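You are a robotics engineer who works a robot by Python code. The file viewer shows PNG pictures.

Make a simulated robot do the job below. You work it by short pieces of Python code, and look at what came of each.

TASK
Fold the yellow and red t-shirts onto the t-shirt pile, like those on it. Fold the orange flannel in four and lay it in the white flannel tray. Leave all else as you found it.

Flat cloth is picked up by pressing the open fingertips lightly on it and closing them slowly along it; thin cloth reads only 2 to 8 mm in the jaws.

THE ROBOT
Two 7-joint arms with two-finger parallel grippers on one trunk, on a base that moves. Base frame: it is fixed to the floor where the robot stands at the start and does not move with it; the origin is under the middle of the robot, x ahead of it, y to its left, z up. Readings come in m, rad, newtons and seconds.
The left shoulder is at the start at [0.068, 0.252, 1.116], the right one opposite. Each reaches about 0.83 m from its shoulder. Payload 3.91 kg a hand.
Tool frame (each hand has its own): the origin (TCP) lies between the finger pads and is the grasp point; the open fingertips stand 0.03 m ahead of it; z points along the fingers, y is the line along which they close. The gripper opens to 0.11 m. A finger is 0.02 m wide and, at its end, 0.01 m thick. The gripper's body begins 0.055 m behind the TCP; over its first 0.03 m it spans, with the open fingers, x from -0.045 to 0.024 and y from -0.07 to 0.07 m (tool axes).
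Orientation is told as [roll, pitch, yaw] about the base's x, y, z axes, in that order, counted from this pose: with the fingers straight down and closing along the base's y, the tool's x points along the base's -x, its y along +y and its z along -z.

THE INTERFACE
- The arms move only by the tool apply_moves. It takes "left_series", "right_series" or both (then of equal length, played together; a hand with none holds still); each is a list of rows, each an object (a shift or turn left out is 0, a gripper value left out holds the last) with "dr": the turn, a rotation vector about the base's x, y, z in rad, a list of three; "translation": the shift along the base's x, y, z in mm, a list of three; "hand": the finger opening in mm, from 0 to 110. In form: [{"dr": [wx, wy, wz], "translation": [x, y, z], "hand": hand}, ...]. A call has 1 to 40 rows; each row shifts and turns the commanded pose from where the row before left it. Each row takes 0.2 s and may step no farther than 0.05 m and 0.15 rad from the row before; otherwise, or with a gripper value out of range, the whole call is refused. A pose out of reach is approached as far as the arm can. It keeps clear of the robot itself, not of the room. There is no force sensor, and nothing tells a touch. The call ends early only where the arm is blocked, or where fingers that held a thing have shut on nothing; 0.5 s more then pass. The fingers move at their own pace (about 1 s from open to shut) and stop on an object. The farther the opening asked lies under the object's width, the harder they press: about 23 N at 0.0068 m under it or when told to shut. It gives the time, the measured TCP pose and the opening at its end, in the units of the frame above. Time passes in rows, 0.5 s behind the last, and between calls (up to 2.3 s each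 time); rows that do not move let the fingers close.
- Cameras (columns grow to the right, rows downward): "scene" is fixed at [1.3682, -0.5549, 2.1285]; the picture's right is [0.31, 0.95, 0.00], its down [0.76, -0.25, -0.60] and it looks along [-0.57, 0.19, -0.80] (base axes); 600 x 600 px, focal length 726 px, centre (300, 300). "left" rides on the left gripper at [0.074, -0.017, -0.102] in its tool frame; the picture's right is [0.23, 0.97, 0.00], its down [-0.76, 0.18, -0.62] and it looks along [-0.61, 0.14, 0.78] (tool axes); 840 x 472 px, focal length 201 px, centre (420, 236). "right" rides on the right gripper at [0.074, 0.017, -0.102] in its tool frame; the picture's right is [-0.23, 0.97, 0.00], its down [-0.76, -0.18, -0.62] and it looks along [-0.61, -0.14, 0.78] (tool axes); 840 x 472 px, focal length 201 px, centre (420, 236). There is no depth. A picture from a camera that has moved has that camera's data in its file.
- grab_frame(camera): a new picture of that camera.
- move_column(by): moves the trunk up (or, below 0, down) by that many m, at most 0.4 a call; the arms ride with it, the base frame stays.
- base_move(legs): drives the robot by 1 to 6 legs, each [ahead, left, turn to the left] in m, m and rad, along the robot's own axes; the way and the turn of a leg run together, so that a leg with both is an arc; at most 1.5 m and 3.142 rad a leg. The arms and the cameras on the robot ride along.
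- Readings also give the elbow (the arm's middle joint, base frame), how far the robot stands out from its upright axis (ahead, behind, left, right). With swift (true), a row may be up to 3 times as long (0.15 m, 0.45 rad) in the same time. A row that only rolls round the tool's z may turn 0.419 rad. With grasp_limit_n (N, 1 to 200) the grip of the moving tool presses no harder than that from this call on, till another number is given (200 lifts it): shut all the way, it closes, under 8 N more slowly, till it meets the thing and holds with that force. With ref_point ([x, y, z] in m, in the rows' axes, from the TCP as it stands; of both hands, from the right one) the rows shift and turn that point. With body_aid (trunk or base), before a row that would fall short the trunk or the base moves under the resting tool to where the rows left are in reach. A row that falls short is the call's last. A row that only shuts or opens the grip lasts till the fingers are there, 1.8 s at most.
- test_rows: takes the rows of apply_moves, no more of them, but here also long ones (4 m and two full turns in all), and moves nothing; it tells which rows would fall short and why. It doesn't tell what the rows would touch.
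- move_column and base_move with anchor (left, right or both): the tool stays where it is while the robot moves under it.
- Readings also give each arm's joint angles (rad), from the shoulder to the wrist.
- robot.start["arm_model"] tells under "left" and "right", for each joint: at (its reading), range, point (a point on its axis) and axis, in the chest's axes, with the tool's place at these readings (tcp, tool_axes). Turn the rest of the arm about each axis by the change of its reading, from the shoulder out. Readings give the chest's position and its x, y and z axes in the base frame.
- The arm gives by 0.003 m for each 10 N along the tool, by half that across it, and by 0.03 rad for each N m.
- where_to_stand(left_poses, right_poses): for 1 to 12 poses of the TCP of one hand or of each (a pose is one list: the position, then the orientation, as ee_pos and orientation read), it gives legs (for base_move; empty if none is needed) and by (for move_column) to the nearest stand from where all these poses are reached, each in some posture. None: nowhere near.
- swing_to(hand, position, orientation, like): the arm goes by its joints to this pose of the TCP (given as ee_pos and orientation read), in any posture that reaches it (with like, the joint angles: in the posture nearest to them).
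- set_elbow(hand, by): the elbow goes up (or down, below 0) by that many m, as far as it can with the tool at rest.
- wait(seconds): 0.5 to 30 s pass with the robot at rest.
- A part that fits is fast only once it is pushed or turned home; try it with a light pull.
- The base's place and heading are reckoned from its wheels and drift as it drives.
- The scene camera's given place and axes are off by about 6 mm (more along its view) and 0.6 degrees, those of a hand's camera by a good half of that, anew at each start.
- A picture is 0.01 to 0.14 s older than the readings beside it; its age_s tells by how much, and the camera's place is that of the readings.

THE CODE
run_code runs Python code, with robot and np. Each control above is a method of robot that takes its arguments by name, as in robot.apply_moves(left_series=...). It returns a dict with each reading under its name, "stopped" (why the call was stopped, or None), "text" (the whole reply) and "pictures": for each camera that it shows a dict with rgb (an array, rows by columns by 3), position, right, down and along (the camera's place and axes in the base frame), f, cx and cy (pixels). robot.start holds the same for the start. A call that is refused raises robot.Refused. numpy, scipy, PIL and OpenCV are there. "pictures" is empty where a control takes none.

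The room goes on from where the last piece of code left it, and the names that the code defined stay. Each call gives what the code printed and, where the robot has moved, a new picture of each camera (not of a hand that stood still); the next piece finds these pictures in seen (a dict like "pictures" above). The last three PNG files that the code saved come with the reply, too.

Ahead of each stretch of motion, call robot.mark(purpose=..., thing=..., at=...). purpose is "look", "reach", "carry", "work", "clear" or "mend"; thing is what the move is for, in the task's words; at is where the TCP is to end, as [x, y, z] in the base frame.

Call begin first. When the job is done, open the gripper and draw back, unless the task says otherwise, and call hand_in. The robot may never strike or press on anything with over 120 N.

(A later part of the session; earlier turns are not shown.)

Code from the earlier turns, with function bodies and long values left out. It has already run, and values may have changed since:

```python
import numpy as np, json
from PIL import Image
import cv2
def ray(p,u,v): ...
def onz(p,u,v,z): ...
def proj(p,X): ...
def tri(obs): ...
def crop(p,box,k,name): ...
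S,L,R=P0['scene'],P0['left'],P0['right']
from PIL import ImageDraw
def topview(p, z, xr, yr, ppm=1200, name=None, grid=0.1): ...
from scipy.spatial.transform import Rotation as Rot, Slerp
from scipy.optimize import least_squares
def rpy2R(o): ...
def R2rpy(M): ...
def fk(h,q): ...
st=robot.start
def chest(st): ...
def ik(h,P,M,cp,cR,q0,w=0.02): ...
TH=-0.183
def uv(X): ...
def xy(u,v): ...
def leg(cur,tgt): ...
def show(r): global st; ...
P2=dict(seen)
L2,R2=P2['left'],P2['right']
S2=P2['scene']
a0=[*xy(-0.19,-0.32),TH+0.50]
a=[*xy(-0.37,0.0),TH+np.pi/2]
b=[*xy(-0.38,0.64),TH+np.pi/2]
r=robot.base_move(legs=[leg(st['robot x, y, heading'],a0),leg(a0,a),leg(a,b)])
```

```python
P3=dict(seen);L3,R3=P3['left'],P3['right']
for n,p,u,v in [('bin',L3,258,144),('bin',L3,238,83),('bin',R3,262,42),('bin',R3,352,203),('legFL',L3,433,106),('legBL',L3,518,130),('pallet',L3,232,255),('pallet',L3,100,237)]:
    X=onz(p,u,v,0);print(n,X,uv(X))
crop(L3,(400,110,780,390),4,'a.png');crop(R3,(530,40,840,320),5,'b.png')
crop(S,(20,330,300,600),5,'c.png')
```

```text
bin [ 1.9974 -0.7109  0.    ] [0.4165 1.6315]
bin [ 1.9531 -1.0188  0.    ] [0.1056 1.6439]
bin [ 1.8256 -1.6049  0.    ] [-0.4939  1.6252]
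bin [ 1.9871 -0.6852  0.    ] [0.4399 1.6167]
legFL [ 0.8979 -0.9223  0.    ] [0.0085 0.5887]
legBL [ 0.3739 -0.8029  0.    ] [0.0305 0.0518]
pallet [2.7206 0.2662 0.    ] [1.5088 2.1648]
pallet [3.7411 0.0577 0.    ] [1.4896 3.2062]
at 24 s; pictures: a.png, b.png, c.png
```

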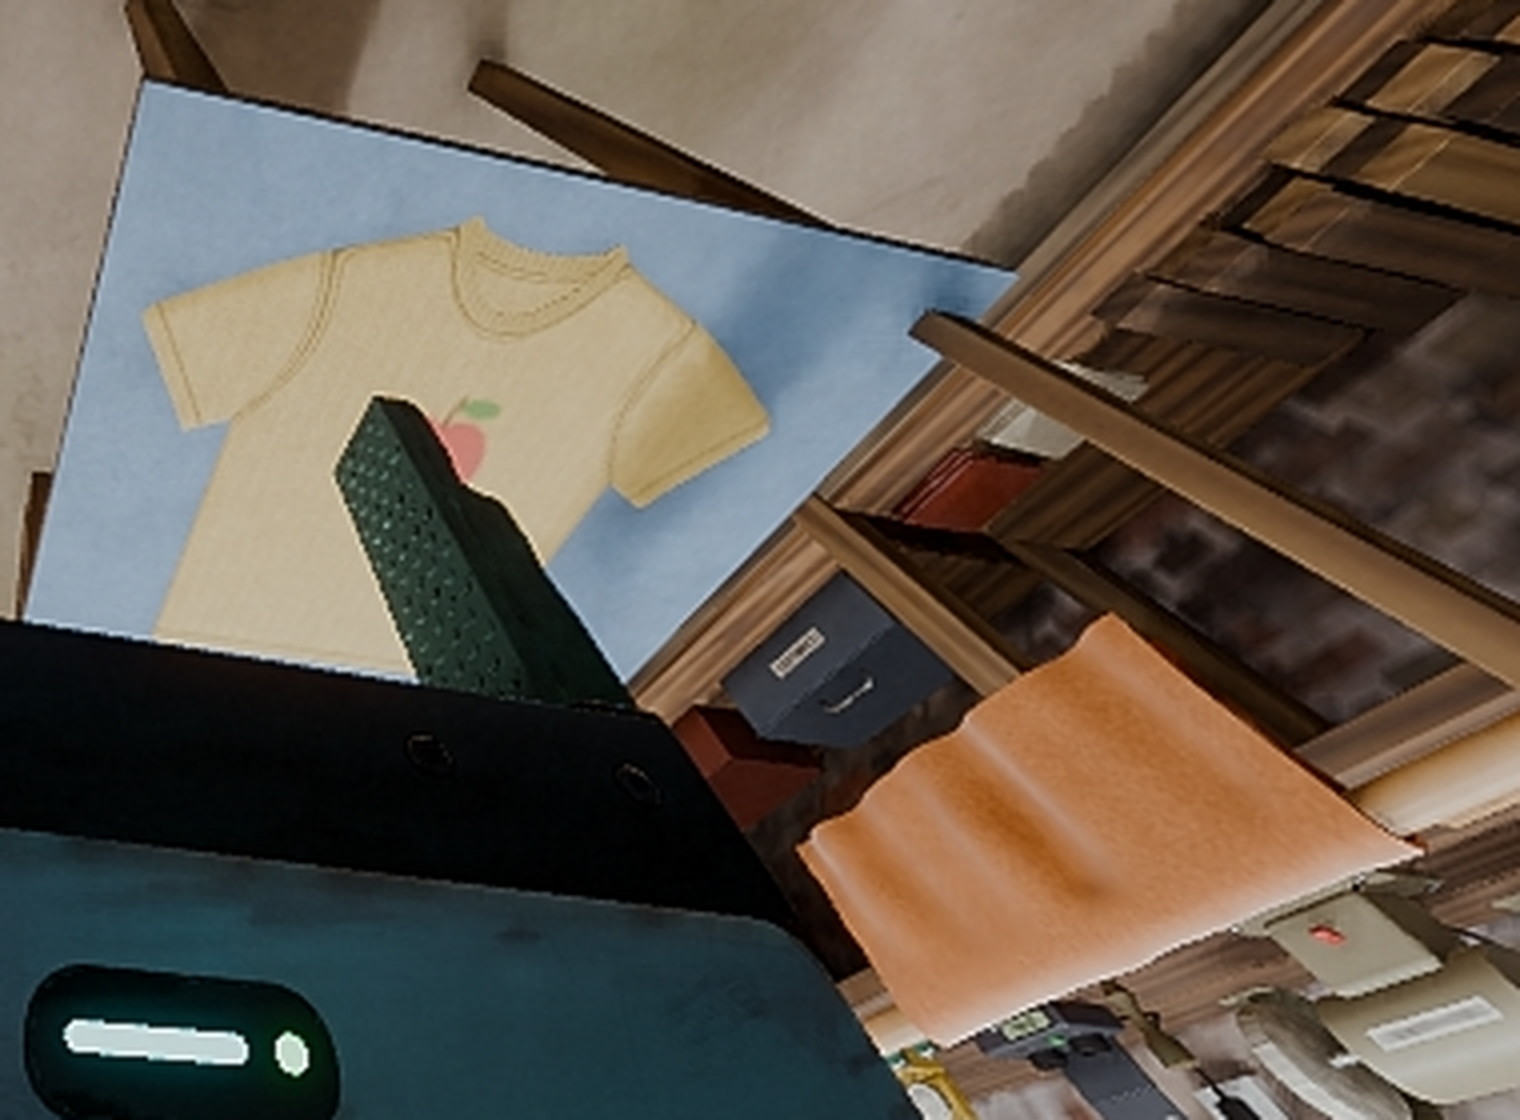

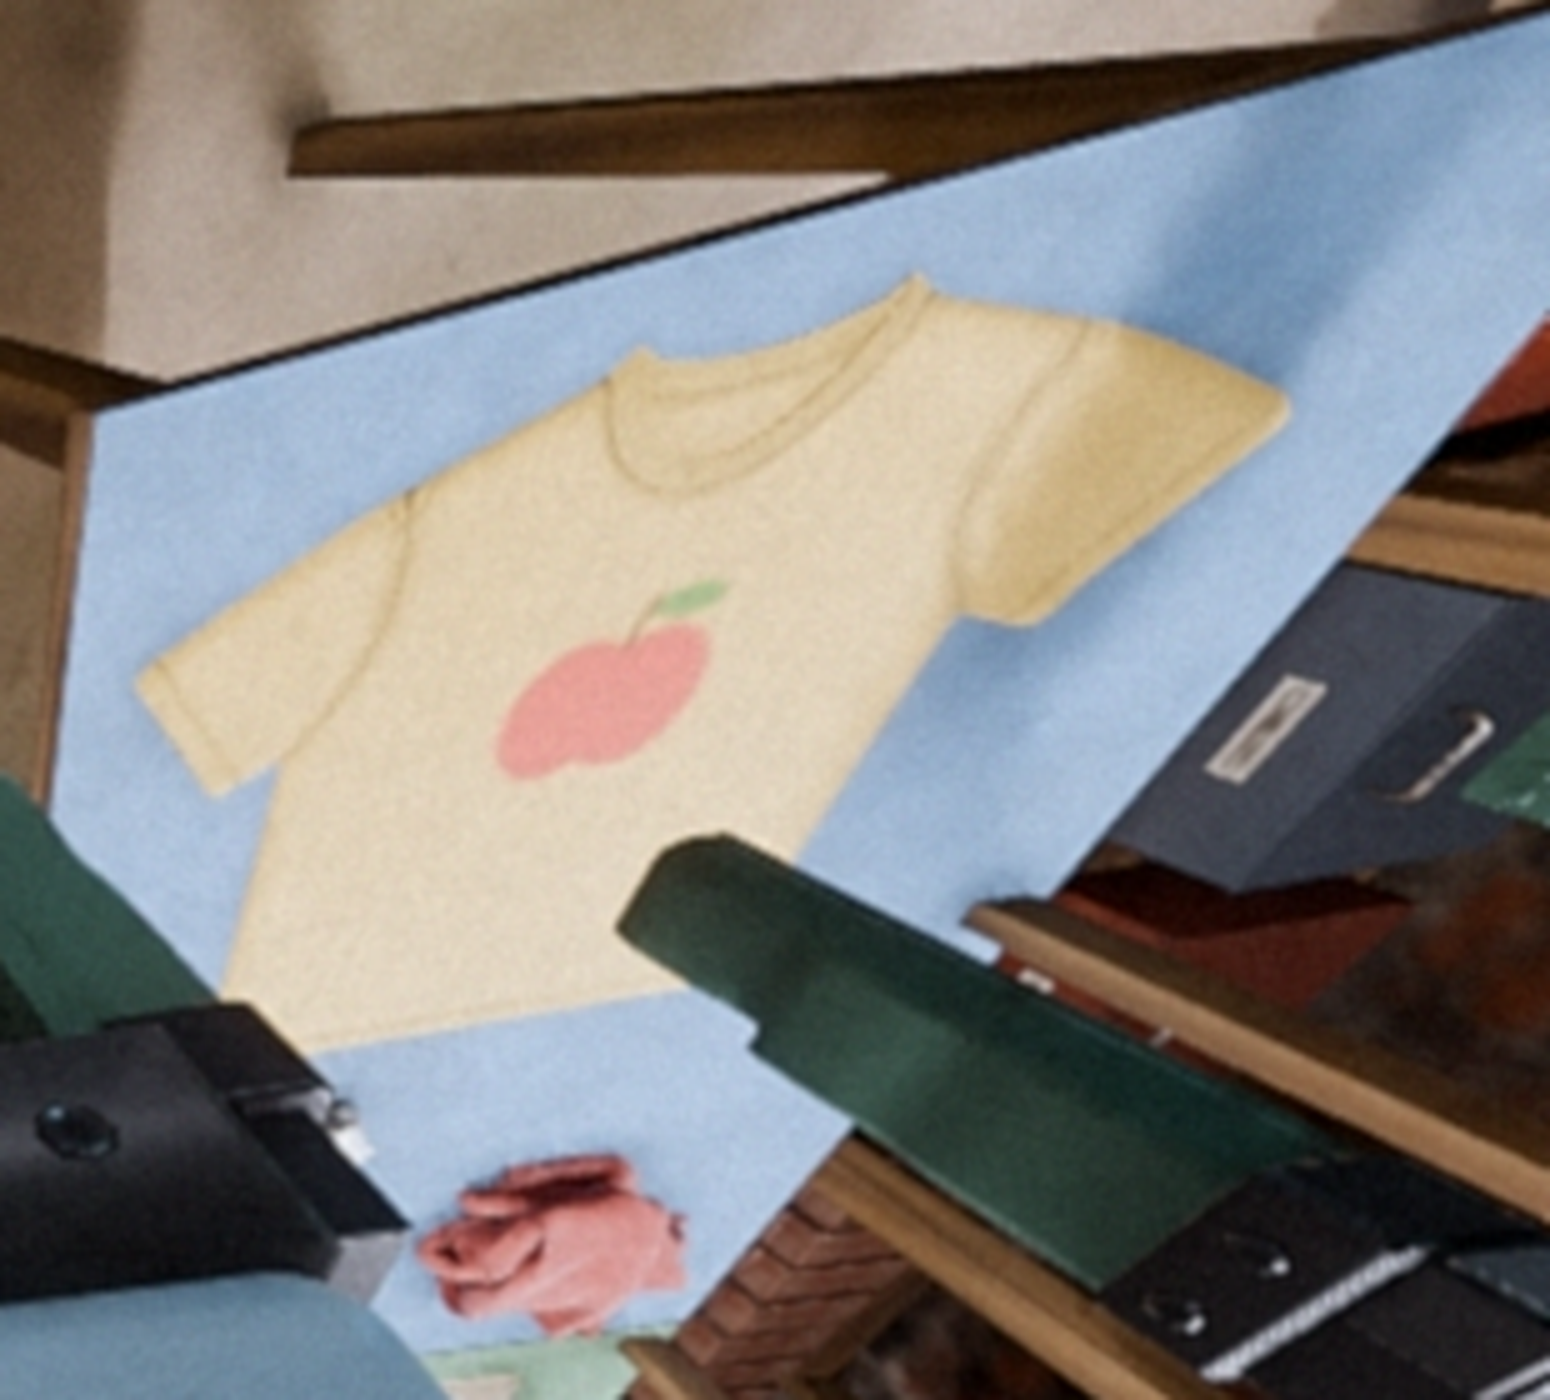

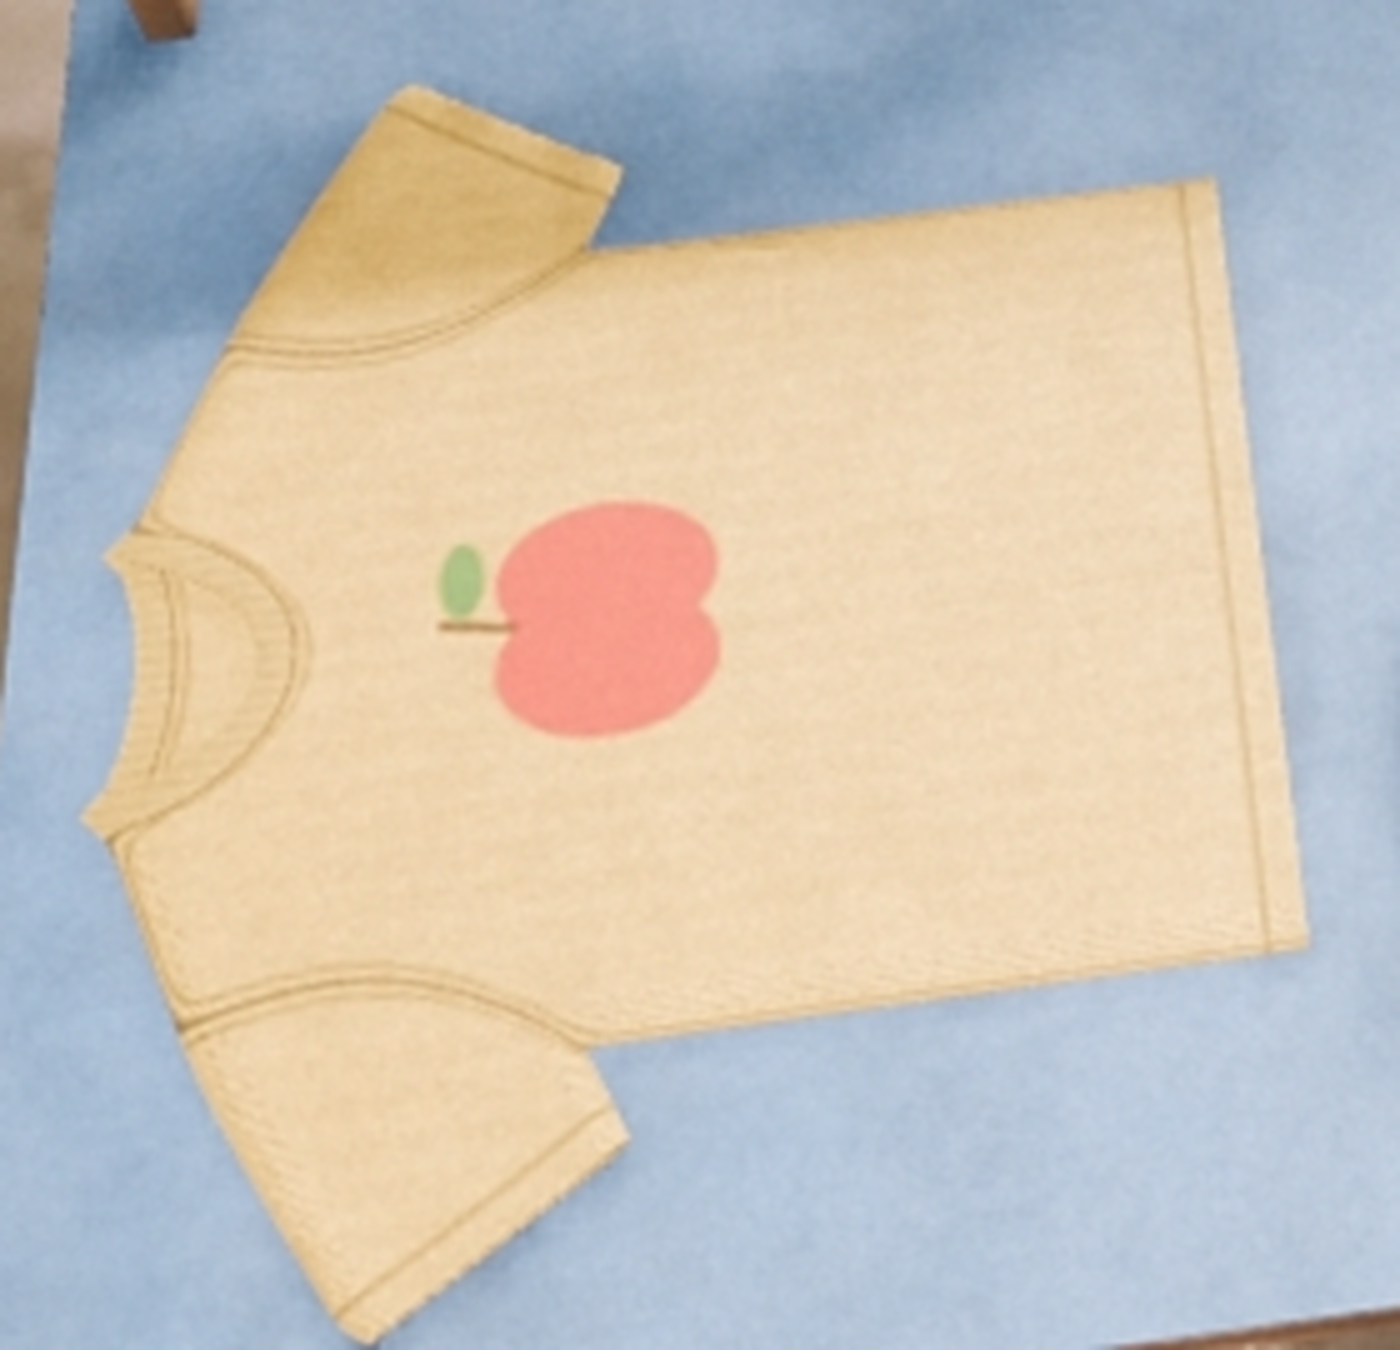

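```python
def sym(p,a,b):
    def f(x): return np.r_[proj(p,[x[0],-x[1],x[2]])-a,proj(p,[x[0],x[1],x[2]])-b]
    r=least_squares(f,[0.1,0.1,0.9]);return r.x,r.fun.round(1)
print('torso bottom',sym(S,(283,168),(388,146)))
print('chest top',sym(S,(311,92),(443,62)))
print('knees/ankles',sym(S,(312,277),(381,260)))
print('panel top',sym(S,(309,129),(413,106)))
print('panel bottom',sym(S,(295,165),(385,145)))
# bundle adjustment
obs={ # name: {view:(u,v)}
'colF':{'S':(20+80/5,330+819/5),'L3':(400+478/4,110+216/4),'R3':(530+642/5,40+346/5)},
'colN':{'S':(20+102/5,330+556/5),'L3':(400+623/4,110+245/4),'R3':(530+918/5,40+271/5)},
'slF1':{'S':(20+367/5,330+1347/5),'L3':(400+142/4,110+313/4),'R3':(530+134/5,40+683/5),'L0':(711/4,967/4)},
'slF2':{'S':(20+632/5,330+1138/5),'L3':(400+186/4,110+430/4),'R3':(530+218/5,40+798/5),'L0':(817/4,954/4)},
'pitF':{'S':(20+587/5,330+1048/5),'L3':(400+231/4,110+421/4),'R3':(530+279/5,40+765/5),'L0':(790/4,913/4)},
'slN1':{'S':(20+412/5,330+82/5),'L3':(400+773/4,110+425/4),'R3':(530+1295/5,40+405/5),'L0':(414/4,252/4),'R0':(90+640/3,130+195/3)},
'slN2':{'S':(20+625/5,330+166/5),'L3':(400+640/4,110+508/4),'R3':(530+1035/5,40+627/5)},
'hemN':{'S':(20+1215/5,330+177/5),'L0':(1135/4,683/4),'R0':(90+980/3,130+263/3)},
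'leaf':{'S':(20+463/5,330+581/5),'L3':(400+482/4,110+409/4),'R3':(530+692/5,40+597/5),'L0':(640/4,690/4)},
'tBL':{'S':(20+76/5,324.3),'L3':(400+1020/4,110+272/4),'R0':(90+457/3,130+117/3)},
'tFL':{'L3':(400+145/4,110+80/4),'R3':(530+95/5,40+412/5),'L0':(513/4,937/4)},
'tBR':{'S':(467,275.7),'L0':(1876/4,726/4),'R0':(90+1513/3,130+71/3)},
}
views={'S':S,'L0':L,'R0':R,'L3':L3,'R3':R3}
def adj(p,rv,dp,b=None):
    A=np.c_[p['right'],p['down'],p['along']];pos=p['position']+A@dp;A=A@Rot.from_rotvec(rv).as_matrix()
    if b is not None:
        Z=Rot.from_euler('z',b[2]).as_matrix();c=np.array([0.7,-0.6,0]);pos=Z@(pos-c)+c+[b[0],b[1],0];A=Z@A
    q=dict(p);q.update(position=pos,right=A[:,0],down=A[:,1],along=A[:,2]);return q
names=list(obs)
def unpack(x):
    V={'S':adj(S,x[0:3],x[3:6]),'L0':adj(L,x[6:9],x[9:12]),'R0':adj(R,x[12:15],x[15:18]),'L3':adj(L3,x[6:9],x[9:12],x[18:21]),'R3':adj(R3,x[12:15],x[15:18],x[18:21])}
    return V,x[21],x[22:].reshape(-1,2)
def f(x):
    V,z,pts=unpack(x);res=[]
    for n,pt in zip(names,pts):
        for v,px in obs[n].items(): res+=list((proj(V[v],[*pt,z+(0 if n[0]=='t' else 0.003)])-px)/0.5)
    return np.r_[res,x[0:3]/0.008,x[3:6]/0.006,x[6:9]/0.006,x[9:12]/0.004,x[12:15]/0.006,x[15:18]/0.004,x[18:21]/0.03]
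x0=np.r_[np.zeros(21),0.81,np.concatenate([onz(views[list(obs[n])[0]],*list(obs[n].values())[0],0.81)[:2] for n in names])]
rr=least_squares(f,x0,loss='soft_l1');V,z,pts=unpack(rr.x)
print(rr.x[:22].round(4),np.sqrt(np.mean(rr.fun**2)),np.sqrt(np.linalg.inv(rr.jac.T@rr.jac)[21,21]))
for n,pt in zip(names,pts):print(n,pt,uv(pt))
```

```text
torso bottom (array([-0.0005,  0.1494,  0.7915]), array([ 0.2,  0.9, -0.2, -1. ]))
chest top (array([0.2082, 0.1483, 1.192 ]), array([-0.2, -1.1,  0.2,  1.2]))
knees/ankles (array([0.1285, 0.108 , 0.4674]), array([ 0.1,  0.4, -0.1, -0.4]))
panel top (array([0.1429, 0.1284, 1.0356]), array([-0. , -0.1,  0. ,  0.1]))
panel bottom (array([0.0289, 0.1258, 0.8236]), array([ 0.1,  0.3, -0.1, -0.3]))
[-0.0002 -0.0084  0.0081 -0.0029  0.0007  0.0009 -0.0007  0.0042 -0.0028
 -0.0004  0.0011  0.0019  0.0172 -0.0075 -0.0068  0.0006 -0.0009 -0.0026
  0.0083 -0.0115 -0.0089  0.8069] 0.720364118305606 0.005314176945794524
colF [ 0.7052 -0.8805] [0.0145 0.3917]
colN [ 0.598  -0.8604] [0.0148 0.2827]
slF1 [ 0.9313 -0.807 ] [0.1279 0.6006]
slF2 [ 0.8899 -0.7057] [0.22   0.5415]
pitF [ 0.8537 -0.7142] [0.2051 0.5074]
slN1 [ 0.4137 -0.7103] [0.1289 0.074 ]
slN2 [ 0.4845 -0.6276] [0.223  0.1287]
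hemN [ 0.5728 -0.3911] [0.4716 0.1724]
leaf [ 0.6549 -0.7265] [0.1568 0.3142]
tBL [ 0.3041 -0.8401] [-0.0187 -0.0101]
tFL [ 0.9369 -0.9625] [-0.0239  0.6345]
tBR [0.4889 0.1248] [ 0.9637 -0.004 ]
at 24 s; pictures: none, as the robot has not moved
```

```python
CAL=rr.x.copy();ZT=0.807
SC=V['S']   # calibrated scene camera (world)
PW=dict(zip(names,pts))
O=PW['tBL'].copy()
a1=np.arctan2(*(PW['tFL']-PW['tBL'])[::-1]);a2=np.arctan2(*(PW['tBR']-PW['tBL'])[::-1])-np.pi/2
TH=(a1+a2)/2;print(a1,a2)
eV=np.array([np.cos(TH),np.sin(TH)]);eU=np.array([-np.sin(TH),np.cos(TH)])
DR=CAL[18:21].copy()  # odom -> world
C0=np.array([0.7,-0.6,0])
def Rz(a): return Rot.from_euler('z',a).as_matrix()
def o2w(X): return Rz(DR[2])@(np.array(X,float)-C0)+C0+[DR[0],DR[1],0]
def w2o(X): return Rz(-DR[2])@(np.array(X,float)-C0-[DR[0],DR[1],0])+C0
def T(u,v,h=0.0): return w2o([*xy(u,v),ZT+h])       # table coords -> odom
def toT(X): w=o2w(X);return np.r_[uv(w),w[2]-ZT]
def stand(u,v,a=0.0): return [*T(u,v)[:2],TH+np.pi+a-DR[2]]
def cam(name,p=None):
    p=seen[name] if p is None else p
    if name=='scene':
        q=dict(SC);q['rgb']=p['rgb'];return q
    i=6 if name=='left' else 12
    return adj(p,CAL[i:i+3],CAL[i+3:i+6],DR)
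def pix(c,u,v,h=0.0): return uv(onz(c,u,v,ZT+h))
def show(r):
    global st
    st=r
    print('t',r['t'],'stopped',r['stopped'])
    for h in('left','right'): print(h,'uvh',toT(r[h+'_ee_pos']),r[h+'_orientation'],'w',r[h+'_width'],'q',r[h+'_joint angles'],'elb',toT(r[h+'_elbow']).round(2))
    b=r['robot x, y, heading'];print('base',toT([b[0],b[1],0])[:2],round((b[2]+DR[2]-TH)%(2*np.pi)-np.pi,3),'out',r['stands out'],'chest z',r['chest position'][2])
for n in names: print(n,uv(PW[n]))
a=stand(0.0,1.0,0.0);b=stand(0.29,0.89,0.0)
r=robot.base_move(legs=[leg(st['robot x, y, heading'],a),leg(a,b)]);show(r)
```

```text
-0.19099110769788621 -0.18921553140154757
colF [0.0361 0.4016]
colN [0.0356 0.2925]
slF1 [0.151  0.6097]
slF2 [0.2427 0.5499]
pitF [0.2275 0.5159]
slN1 [0.1482 0.0831]
slN2 [0.2428 0.1371]
hemN [0.4916 0.179 ]
leaf [0.1779 0.323 ]
tBL [0. 0.]
tFL [-0.0006  0.6446]
tBR [ 0.9824 -0.0009]
t 32.6 stopped None
left uvh [0.3526 0.557  0.4511] [0.002, 0.0, 2.934] w 0.1099 q [2.794, 0.038, -1.398, 1.36, -0.871, 1.864, -1.656] elb [0.07 0.6  0.53]
right uvh [0.612  0.6184 0.4628] [0.004, -0.005, 2.938] w 0.1099 q [0.658, 2.377, 0.527, 1.906, -0.552, 1.785, -2.512] elb [0.77 0.87 0.56]
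base [0.2957 0.9118] -0.016 out [0.41, 0.3, 0.31, 0.55] chest z 1.1254
at 33 s; pictures: scene, right, left
```

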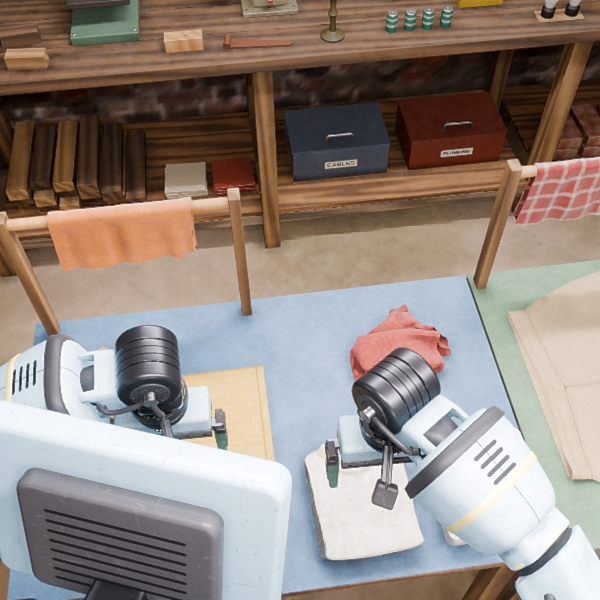

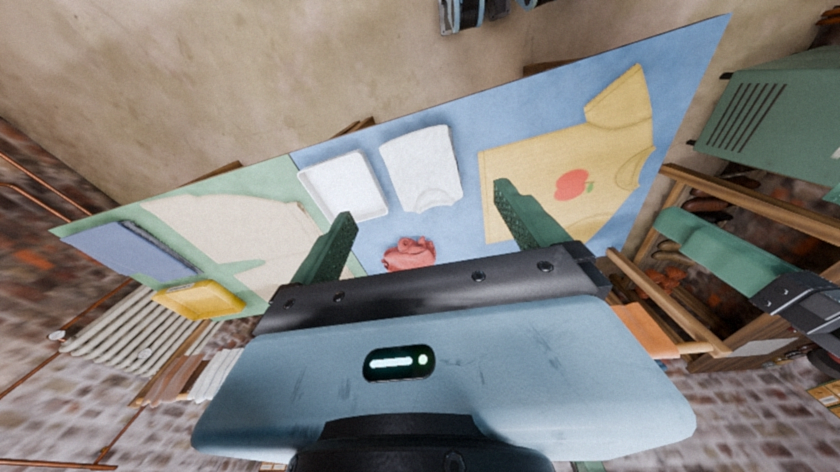

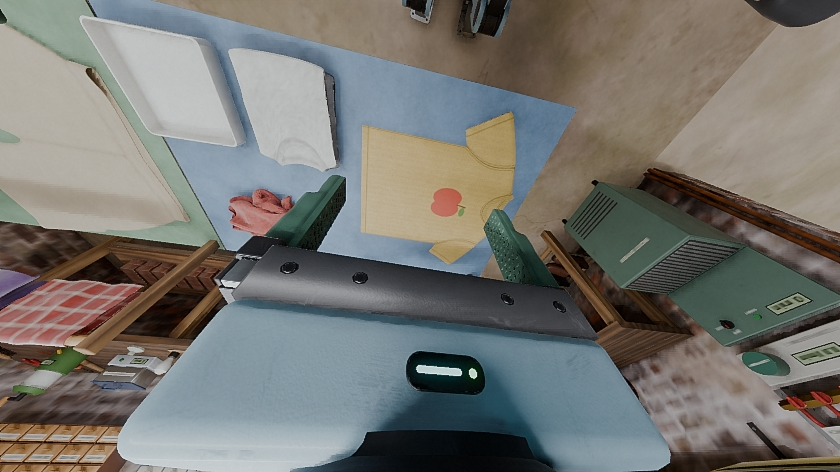

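```python
P4=dict(seen);L4,R4=P4['left'],P4['right']
crop(L4,(340,80,600,290),6,'a.png');crop(R4,(460,0,750,270),5,'b.png');crop(L4,(60,0,360,260),5,'c.png')
```

```text
at 33 s; pictures: a.png, b.png, c.png
```

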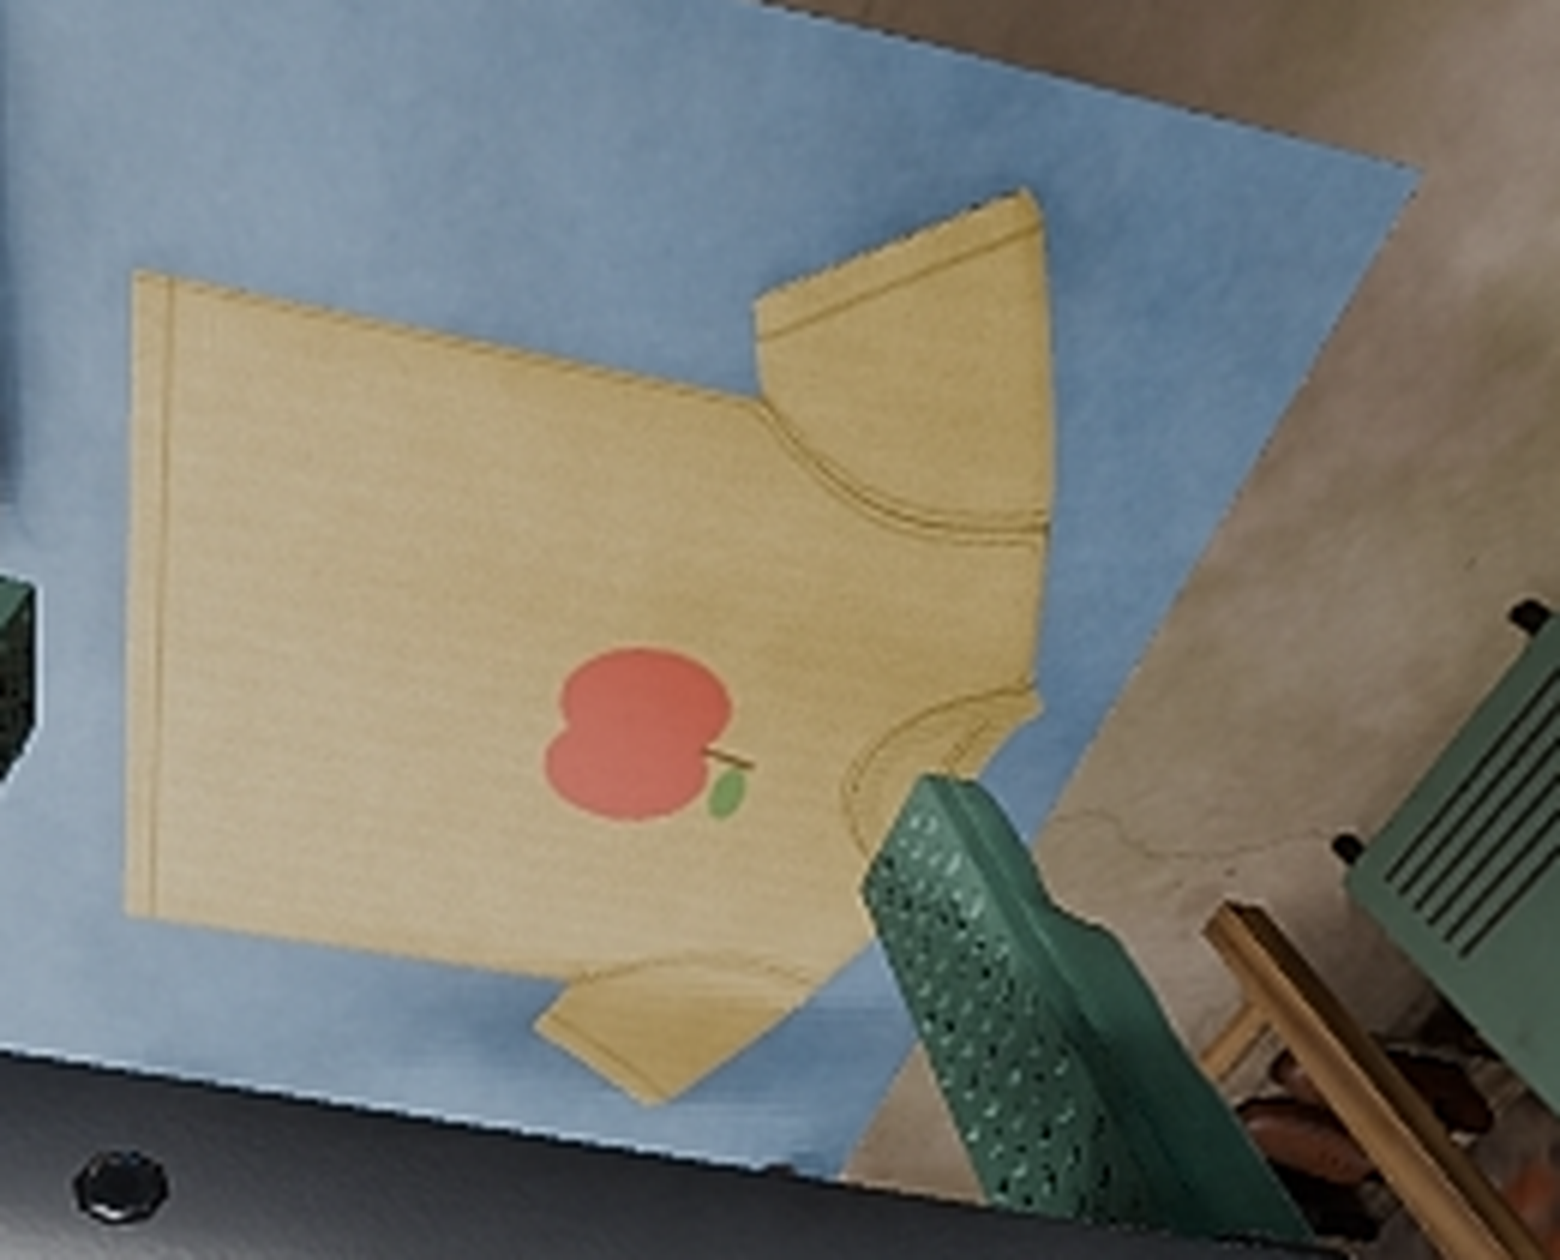

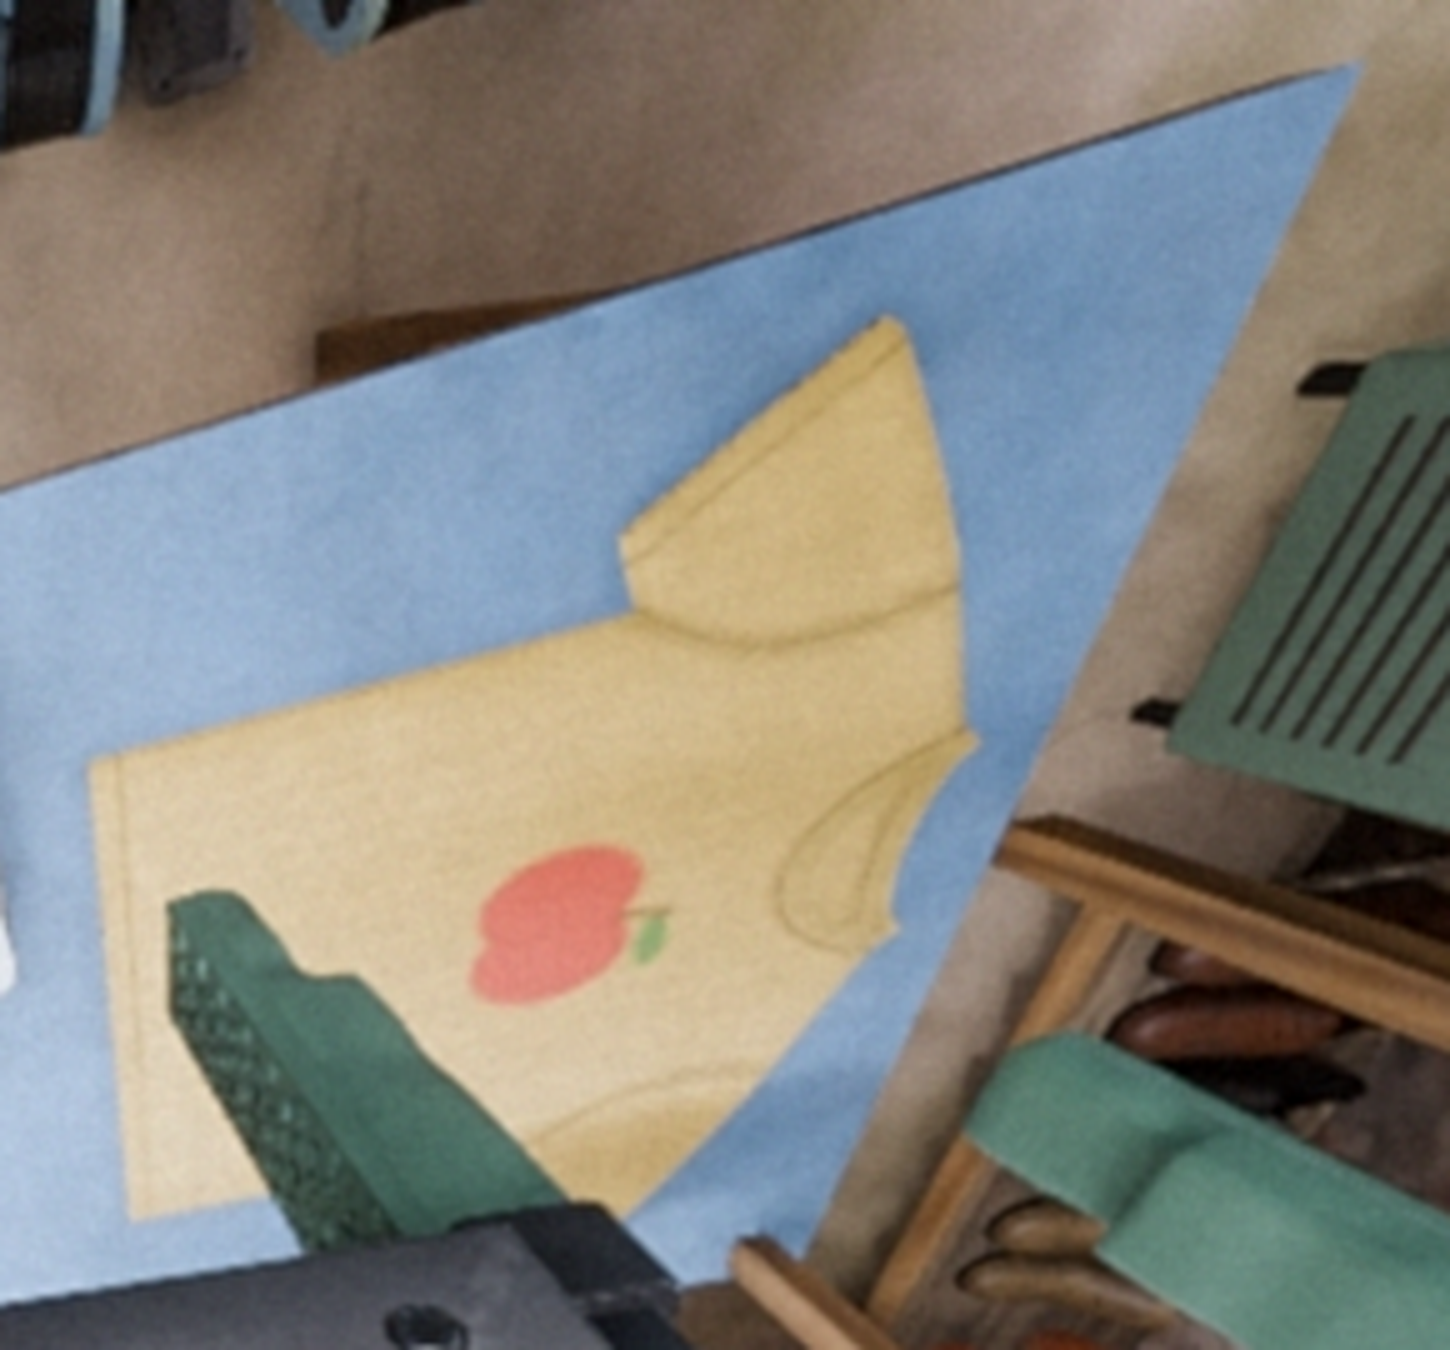

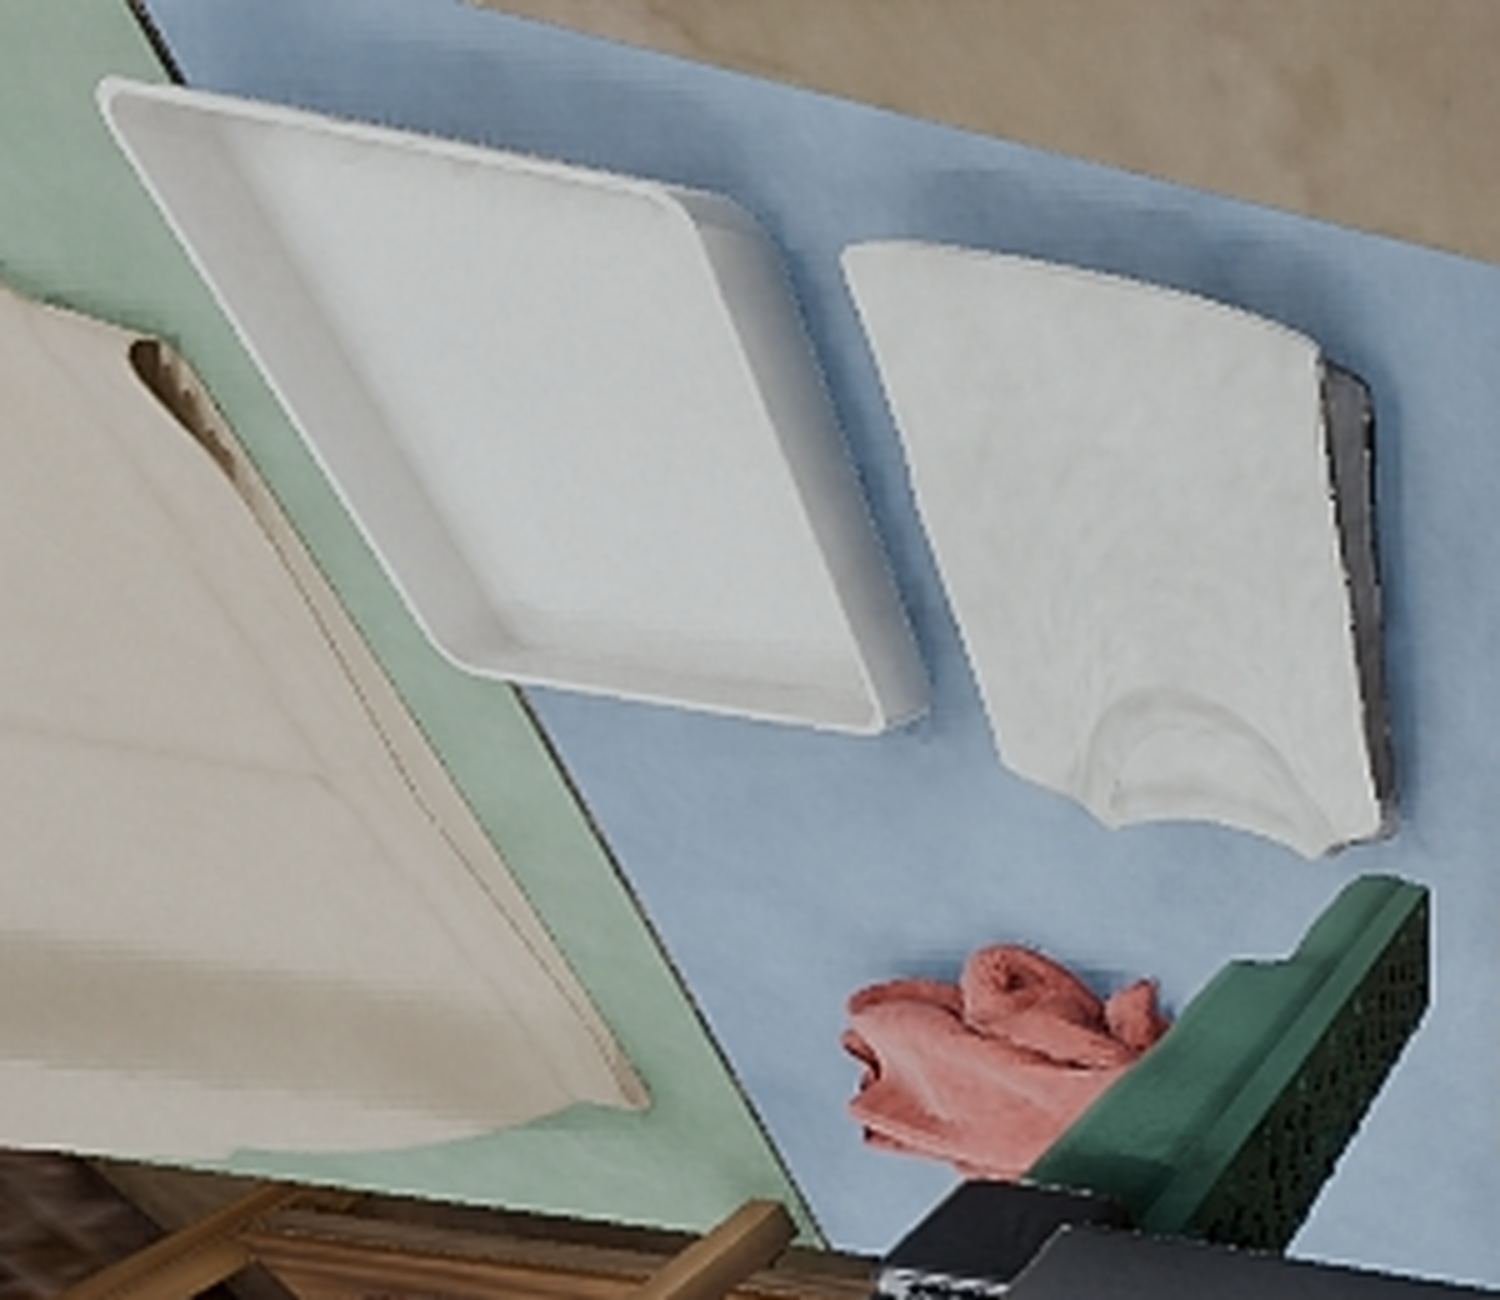

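```python
def l4(u,v):return (340+u/6,80+v/6)
def r4(u,v):return (460+u/5,v/5)
for n,(a,b) in dict(colF=((1043,709),(981,742)),slF1=((1026,184),(890,313)),slF2=((752,302),(618,540)),pitF=((760,402),(634,612)),slN1=((654,1108),None),slN2=((532,1027),None),hemN=((124,913),(131,1222)),leaf=((727,795),(650,938)),tFL=((1426,172),(1364,60)),colN=(None,(900,930))).items():
    if a: obs[n]['L4']=l4(*a)
    if b: obs[n]['R4']=r4(*b)
obs['hemF']={'S':(20+1310/5,330+946/5),'L4':l4(134,268),'R4':r4(88,762)}
obs['tFR']={'S':(290+1358/5,280+1372/5),'R4':(290,153)}
views.update(L4=L4,R4=R4);names=list(obs)
def unpack(x):
    V={'S':adj(S,x[0:3],x[3:6])}
    for k,b in(('0',None),('3',x[18:21]),('4',x[22:25])):
        V['L'+k]=adj(views['L'+k],x[6:9],x[9:12],b);V['R'+k]=adj(views['R'+k],x[12:15],x[15:18],b)
    return V,x[21],x[25:].reshape(-1,2)
def f(x):
    V,z,pts=unpack(x);res=[]
    for n,pt in zip(names,pts):
        for v,px in obs[n].items(): res+=list((proj(V[v],[*pt,z+(0 if n[0]=='t' else 0.003)])-px)/0.5)
    return np.r_[res,x[0:3]/0.008,x[3:6]/0.006,x[6:9]/0.006,x[9:12]/0.004,x[12:15]/0.006,x[15:18]/0.004,x[18:21]/0.03,x[22:25]/0.03]
x0=np.r_[CAL[:22],CAL[18:21],np.concatenate([onz(views[list(obs[n])[0]],*list(obs[n].values())[0],0.81)[:2] for n in names])]
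rr=least_squares(f,x0,loss='soft_l1');V,z,pts=unpack(rr.x)
print(rr.x[:25].round(4),np.sqrt(np.mean(rr.fun**2)),np.sqrt(np.linalg.inv(rr.jac.T@rr.jac)[21,21]))
CAL=rr.x.copy();ZT=float(z);SC=V['S'];PW=dict(zip(names,pts));DR=CAL[22:25].copy();O=PW['tBL'].copy()
TH=np.mean([np.arctan2(*(PW['tFL']-PW['tBL'])[::-1]),np.arctan2(*(PW['tBR']-PW['tBL'])[::-1])-np.pi/2,np.arctan2(*(PW['tFR']-PW['tFL'])[::-1])-np.pi/2])
eV=np.array([np.cos(TH),np.sin(TH)]);eU=np.array([-np.sin(TH),np.cos(TH)])
for n in names: print(n,uv(PW[n]))
def triT(o):
    X,e=tri(o);return np.r_[uv(X),X[2]-ZT],e
sc=lambda u,v:(SC,290+u/5,280+v/5);lc=lambda u,v:(V['L4'],60+u/5,v/5)
for n,a,b in[('colL',(166,820),(1318,860)),('colR',(420,779),(1112,829)),('shR',(538,812),(1002,762)),('shL',(75,890),(1380,830)),('fR',(670,1303),(840,252)),('fL',(186,1392),(1320,352)),('trayBL',(672,810),(880,732)),('trayBR',(1140,742),(455,668)),('trayFR',(1312,1205),(97,80)),('trayFL',(810,1292),(680,192))]:
    print(n,*triT([sc(*a),lc(*b)]))
def rect(c,h=0.003,ur=(-0.05,1.03),vr=(-0.03,0.70),ppm=1400,name=None,grid=0.05):
    W=int((ur[1]-ur[0])*ppm);H=int((vr[1]-vr[0])*ppm)
    U,Vv=np.meshgrid(ur[0]+(np.arange(W)+.5)/ppm,vr[0]+(np.arange(H)+.5)/ppm)
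    XY=O+U[...,None]*eU+Vv[...,None]*eV
    D=np.concatenate([XY,np.full((H,W,1),ZT+h)],-1)-c['position']
    zz=D@c['along'];zz=np.where(zz>1e-3,zz,1e-3)
    out=cv2.remap(c['rgb'],(c['cx']+c['f']*(D@c['right'])/zz-.5).astype(np.float32),(c['cy']+c['f']*(D@c['down'])/zz-.5).astype(np.float32),cv2.INTER_CUBIC)
    im=Image.fromarray(out)
    if grid:
        d=ImageDraw.Draw(im,'RGBA')
        for x in np.arange(np.ceil(vr[0]/grid)*grid,vr[1],grid):
            y=(x-vr[0])*ppm;d.line([(0,y),(W,y)],fill=(0,0,0,45));d.text((2,y+1),f'v{x:.2f}',fill=(255,0,255,255),font_size=16)
        for x in np.arange(np.ceil(ur[0]/grid)*grid,ur[1],grid):
            y=(x-ur[0])*ppm;d.line([(y,0),(y,H)],fill=(0,0,0,45));d.text((y+2,2),f'{x:.2f}',fill=(255,0,255,255),font_size=16)
    if name: im.save(name)
    return im
rect(SC,name='a.png');rect(cam('left'),name='b.png');show(st)
```

```text
[-0.0002 -0.0079  0.0077 -0.0028  0.0001  0.0015 -0.0003  0.0036 -0.0031
  0.0004  0.0028  0.0021  0.0143 -0.0055 -0.0058 -0.0008 -0.002  -0.0025
  0.0084 -0.0106 -0.0094  0.8086  0.0129 -0.0001 -0.0205] 0.7028589610428704 0.005410433394113091
colF [0.0356 0.4009]
colN [0.0353 0.292 ]
slF1 [0.1499 0.6091]
slF2 [0.2415 0.5494]
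pitF [0.2264 0.5147]
slN1 [0.1476 0.0828]
slN2 [0.242  0.1371]
hemN [0.4904 0.1791]
leaf [0.177  0.3227]
tBL [0. 0.]
tFL [-0.0012  0.6436]
tBR [ 0.9807 -0.0004]
hemF [0.491  0.5129]
tFR [0.9789 0.6422]
colL [0.5869 0.3831 0.0219] [0.0001, 0.0001]
colR [0.6862 0.3837 0.0307] [0.0002, 0.0002]
shR [0.7263 0.4104 0.0405] [0.0024, 0.0024]
shL [0.5472 0.4144 0.0396] [0.0005, 0.0005]
fR [0.7333 0.5977 0.0383] [0.0006, 0.0006]
fL [0.5608 0.6029 0.033 ] [0.0004, 0.0004]
trayBL [0.7765 0.4167 0.0438] [0.0012, 0.0012]
trayBR [0.9642 0.4083 0.0367] [0.0004, 0.0004]
trayFR [0.9668 0.5957 0.0406] [0.0013, 0.0013]
trayFL [0.7812 0.6033 0.0431] [0.0019, 0.0019]
t 32.6 stopped None
left uvh [0.3601 0.5593 0.4495] [0.002, 0.0, 2.934] w 0.1099 q [2.794, 0.038, -1.398, 1.36, -0.871, 1.864, -1.656] elb [0.07 0.59 0.53]
right uvh [0.6188 0.6239 0.4612] [0.004, -0.005, 2.938] w 0.1099 q [0.658, 2.377, 0.527, 1.906, -0.552, 1.785, -2.512] elb [0.77 0.88 0.56]
base [0.2989 0.9134] -0.029 out [0.41, 0.3, 0.31, 0.55] chest z 1.1254
at 33 s; pictures: a.png, b.png
```

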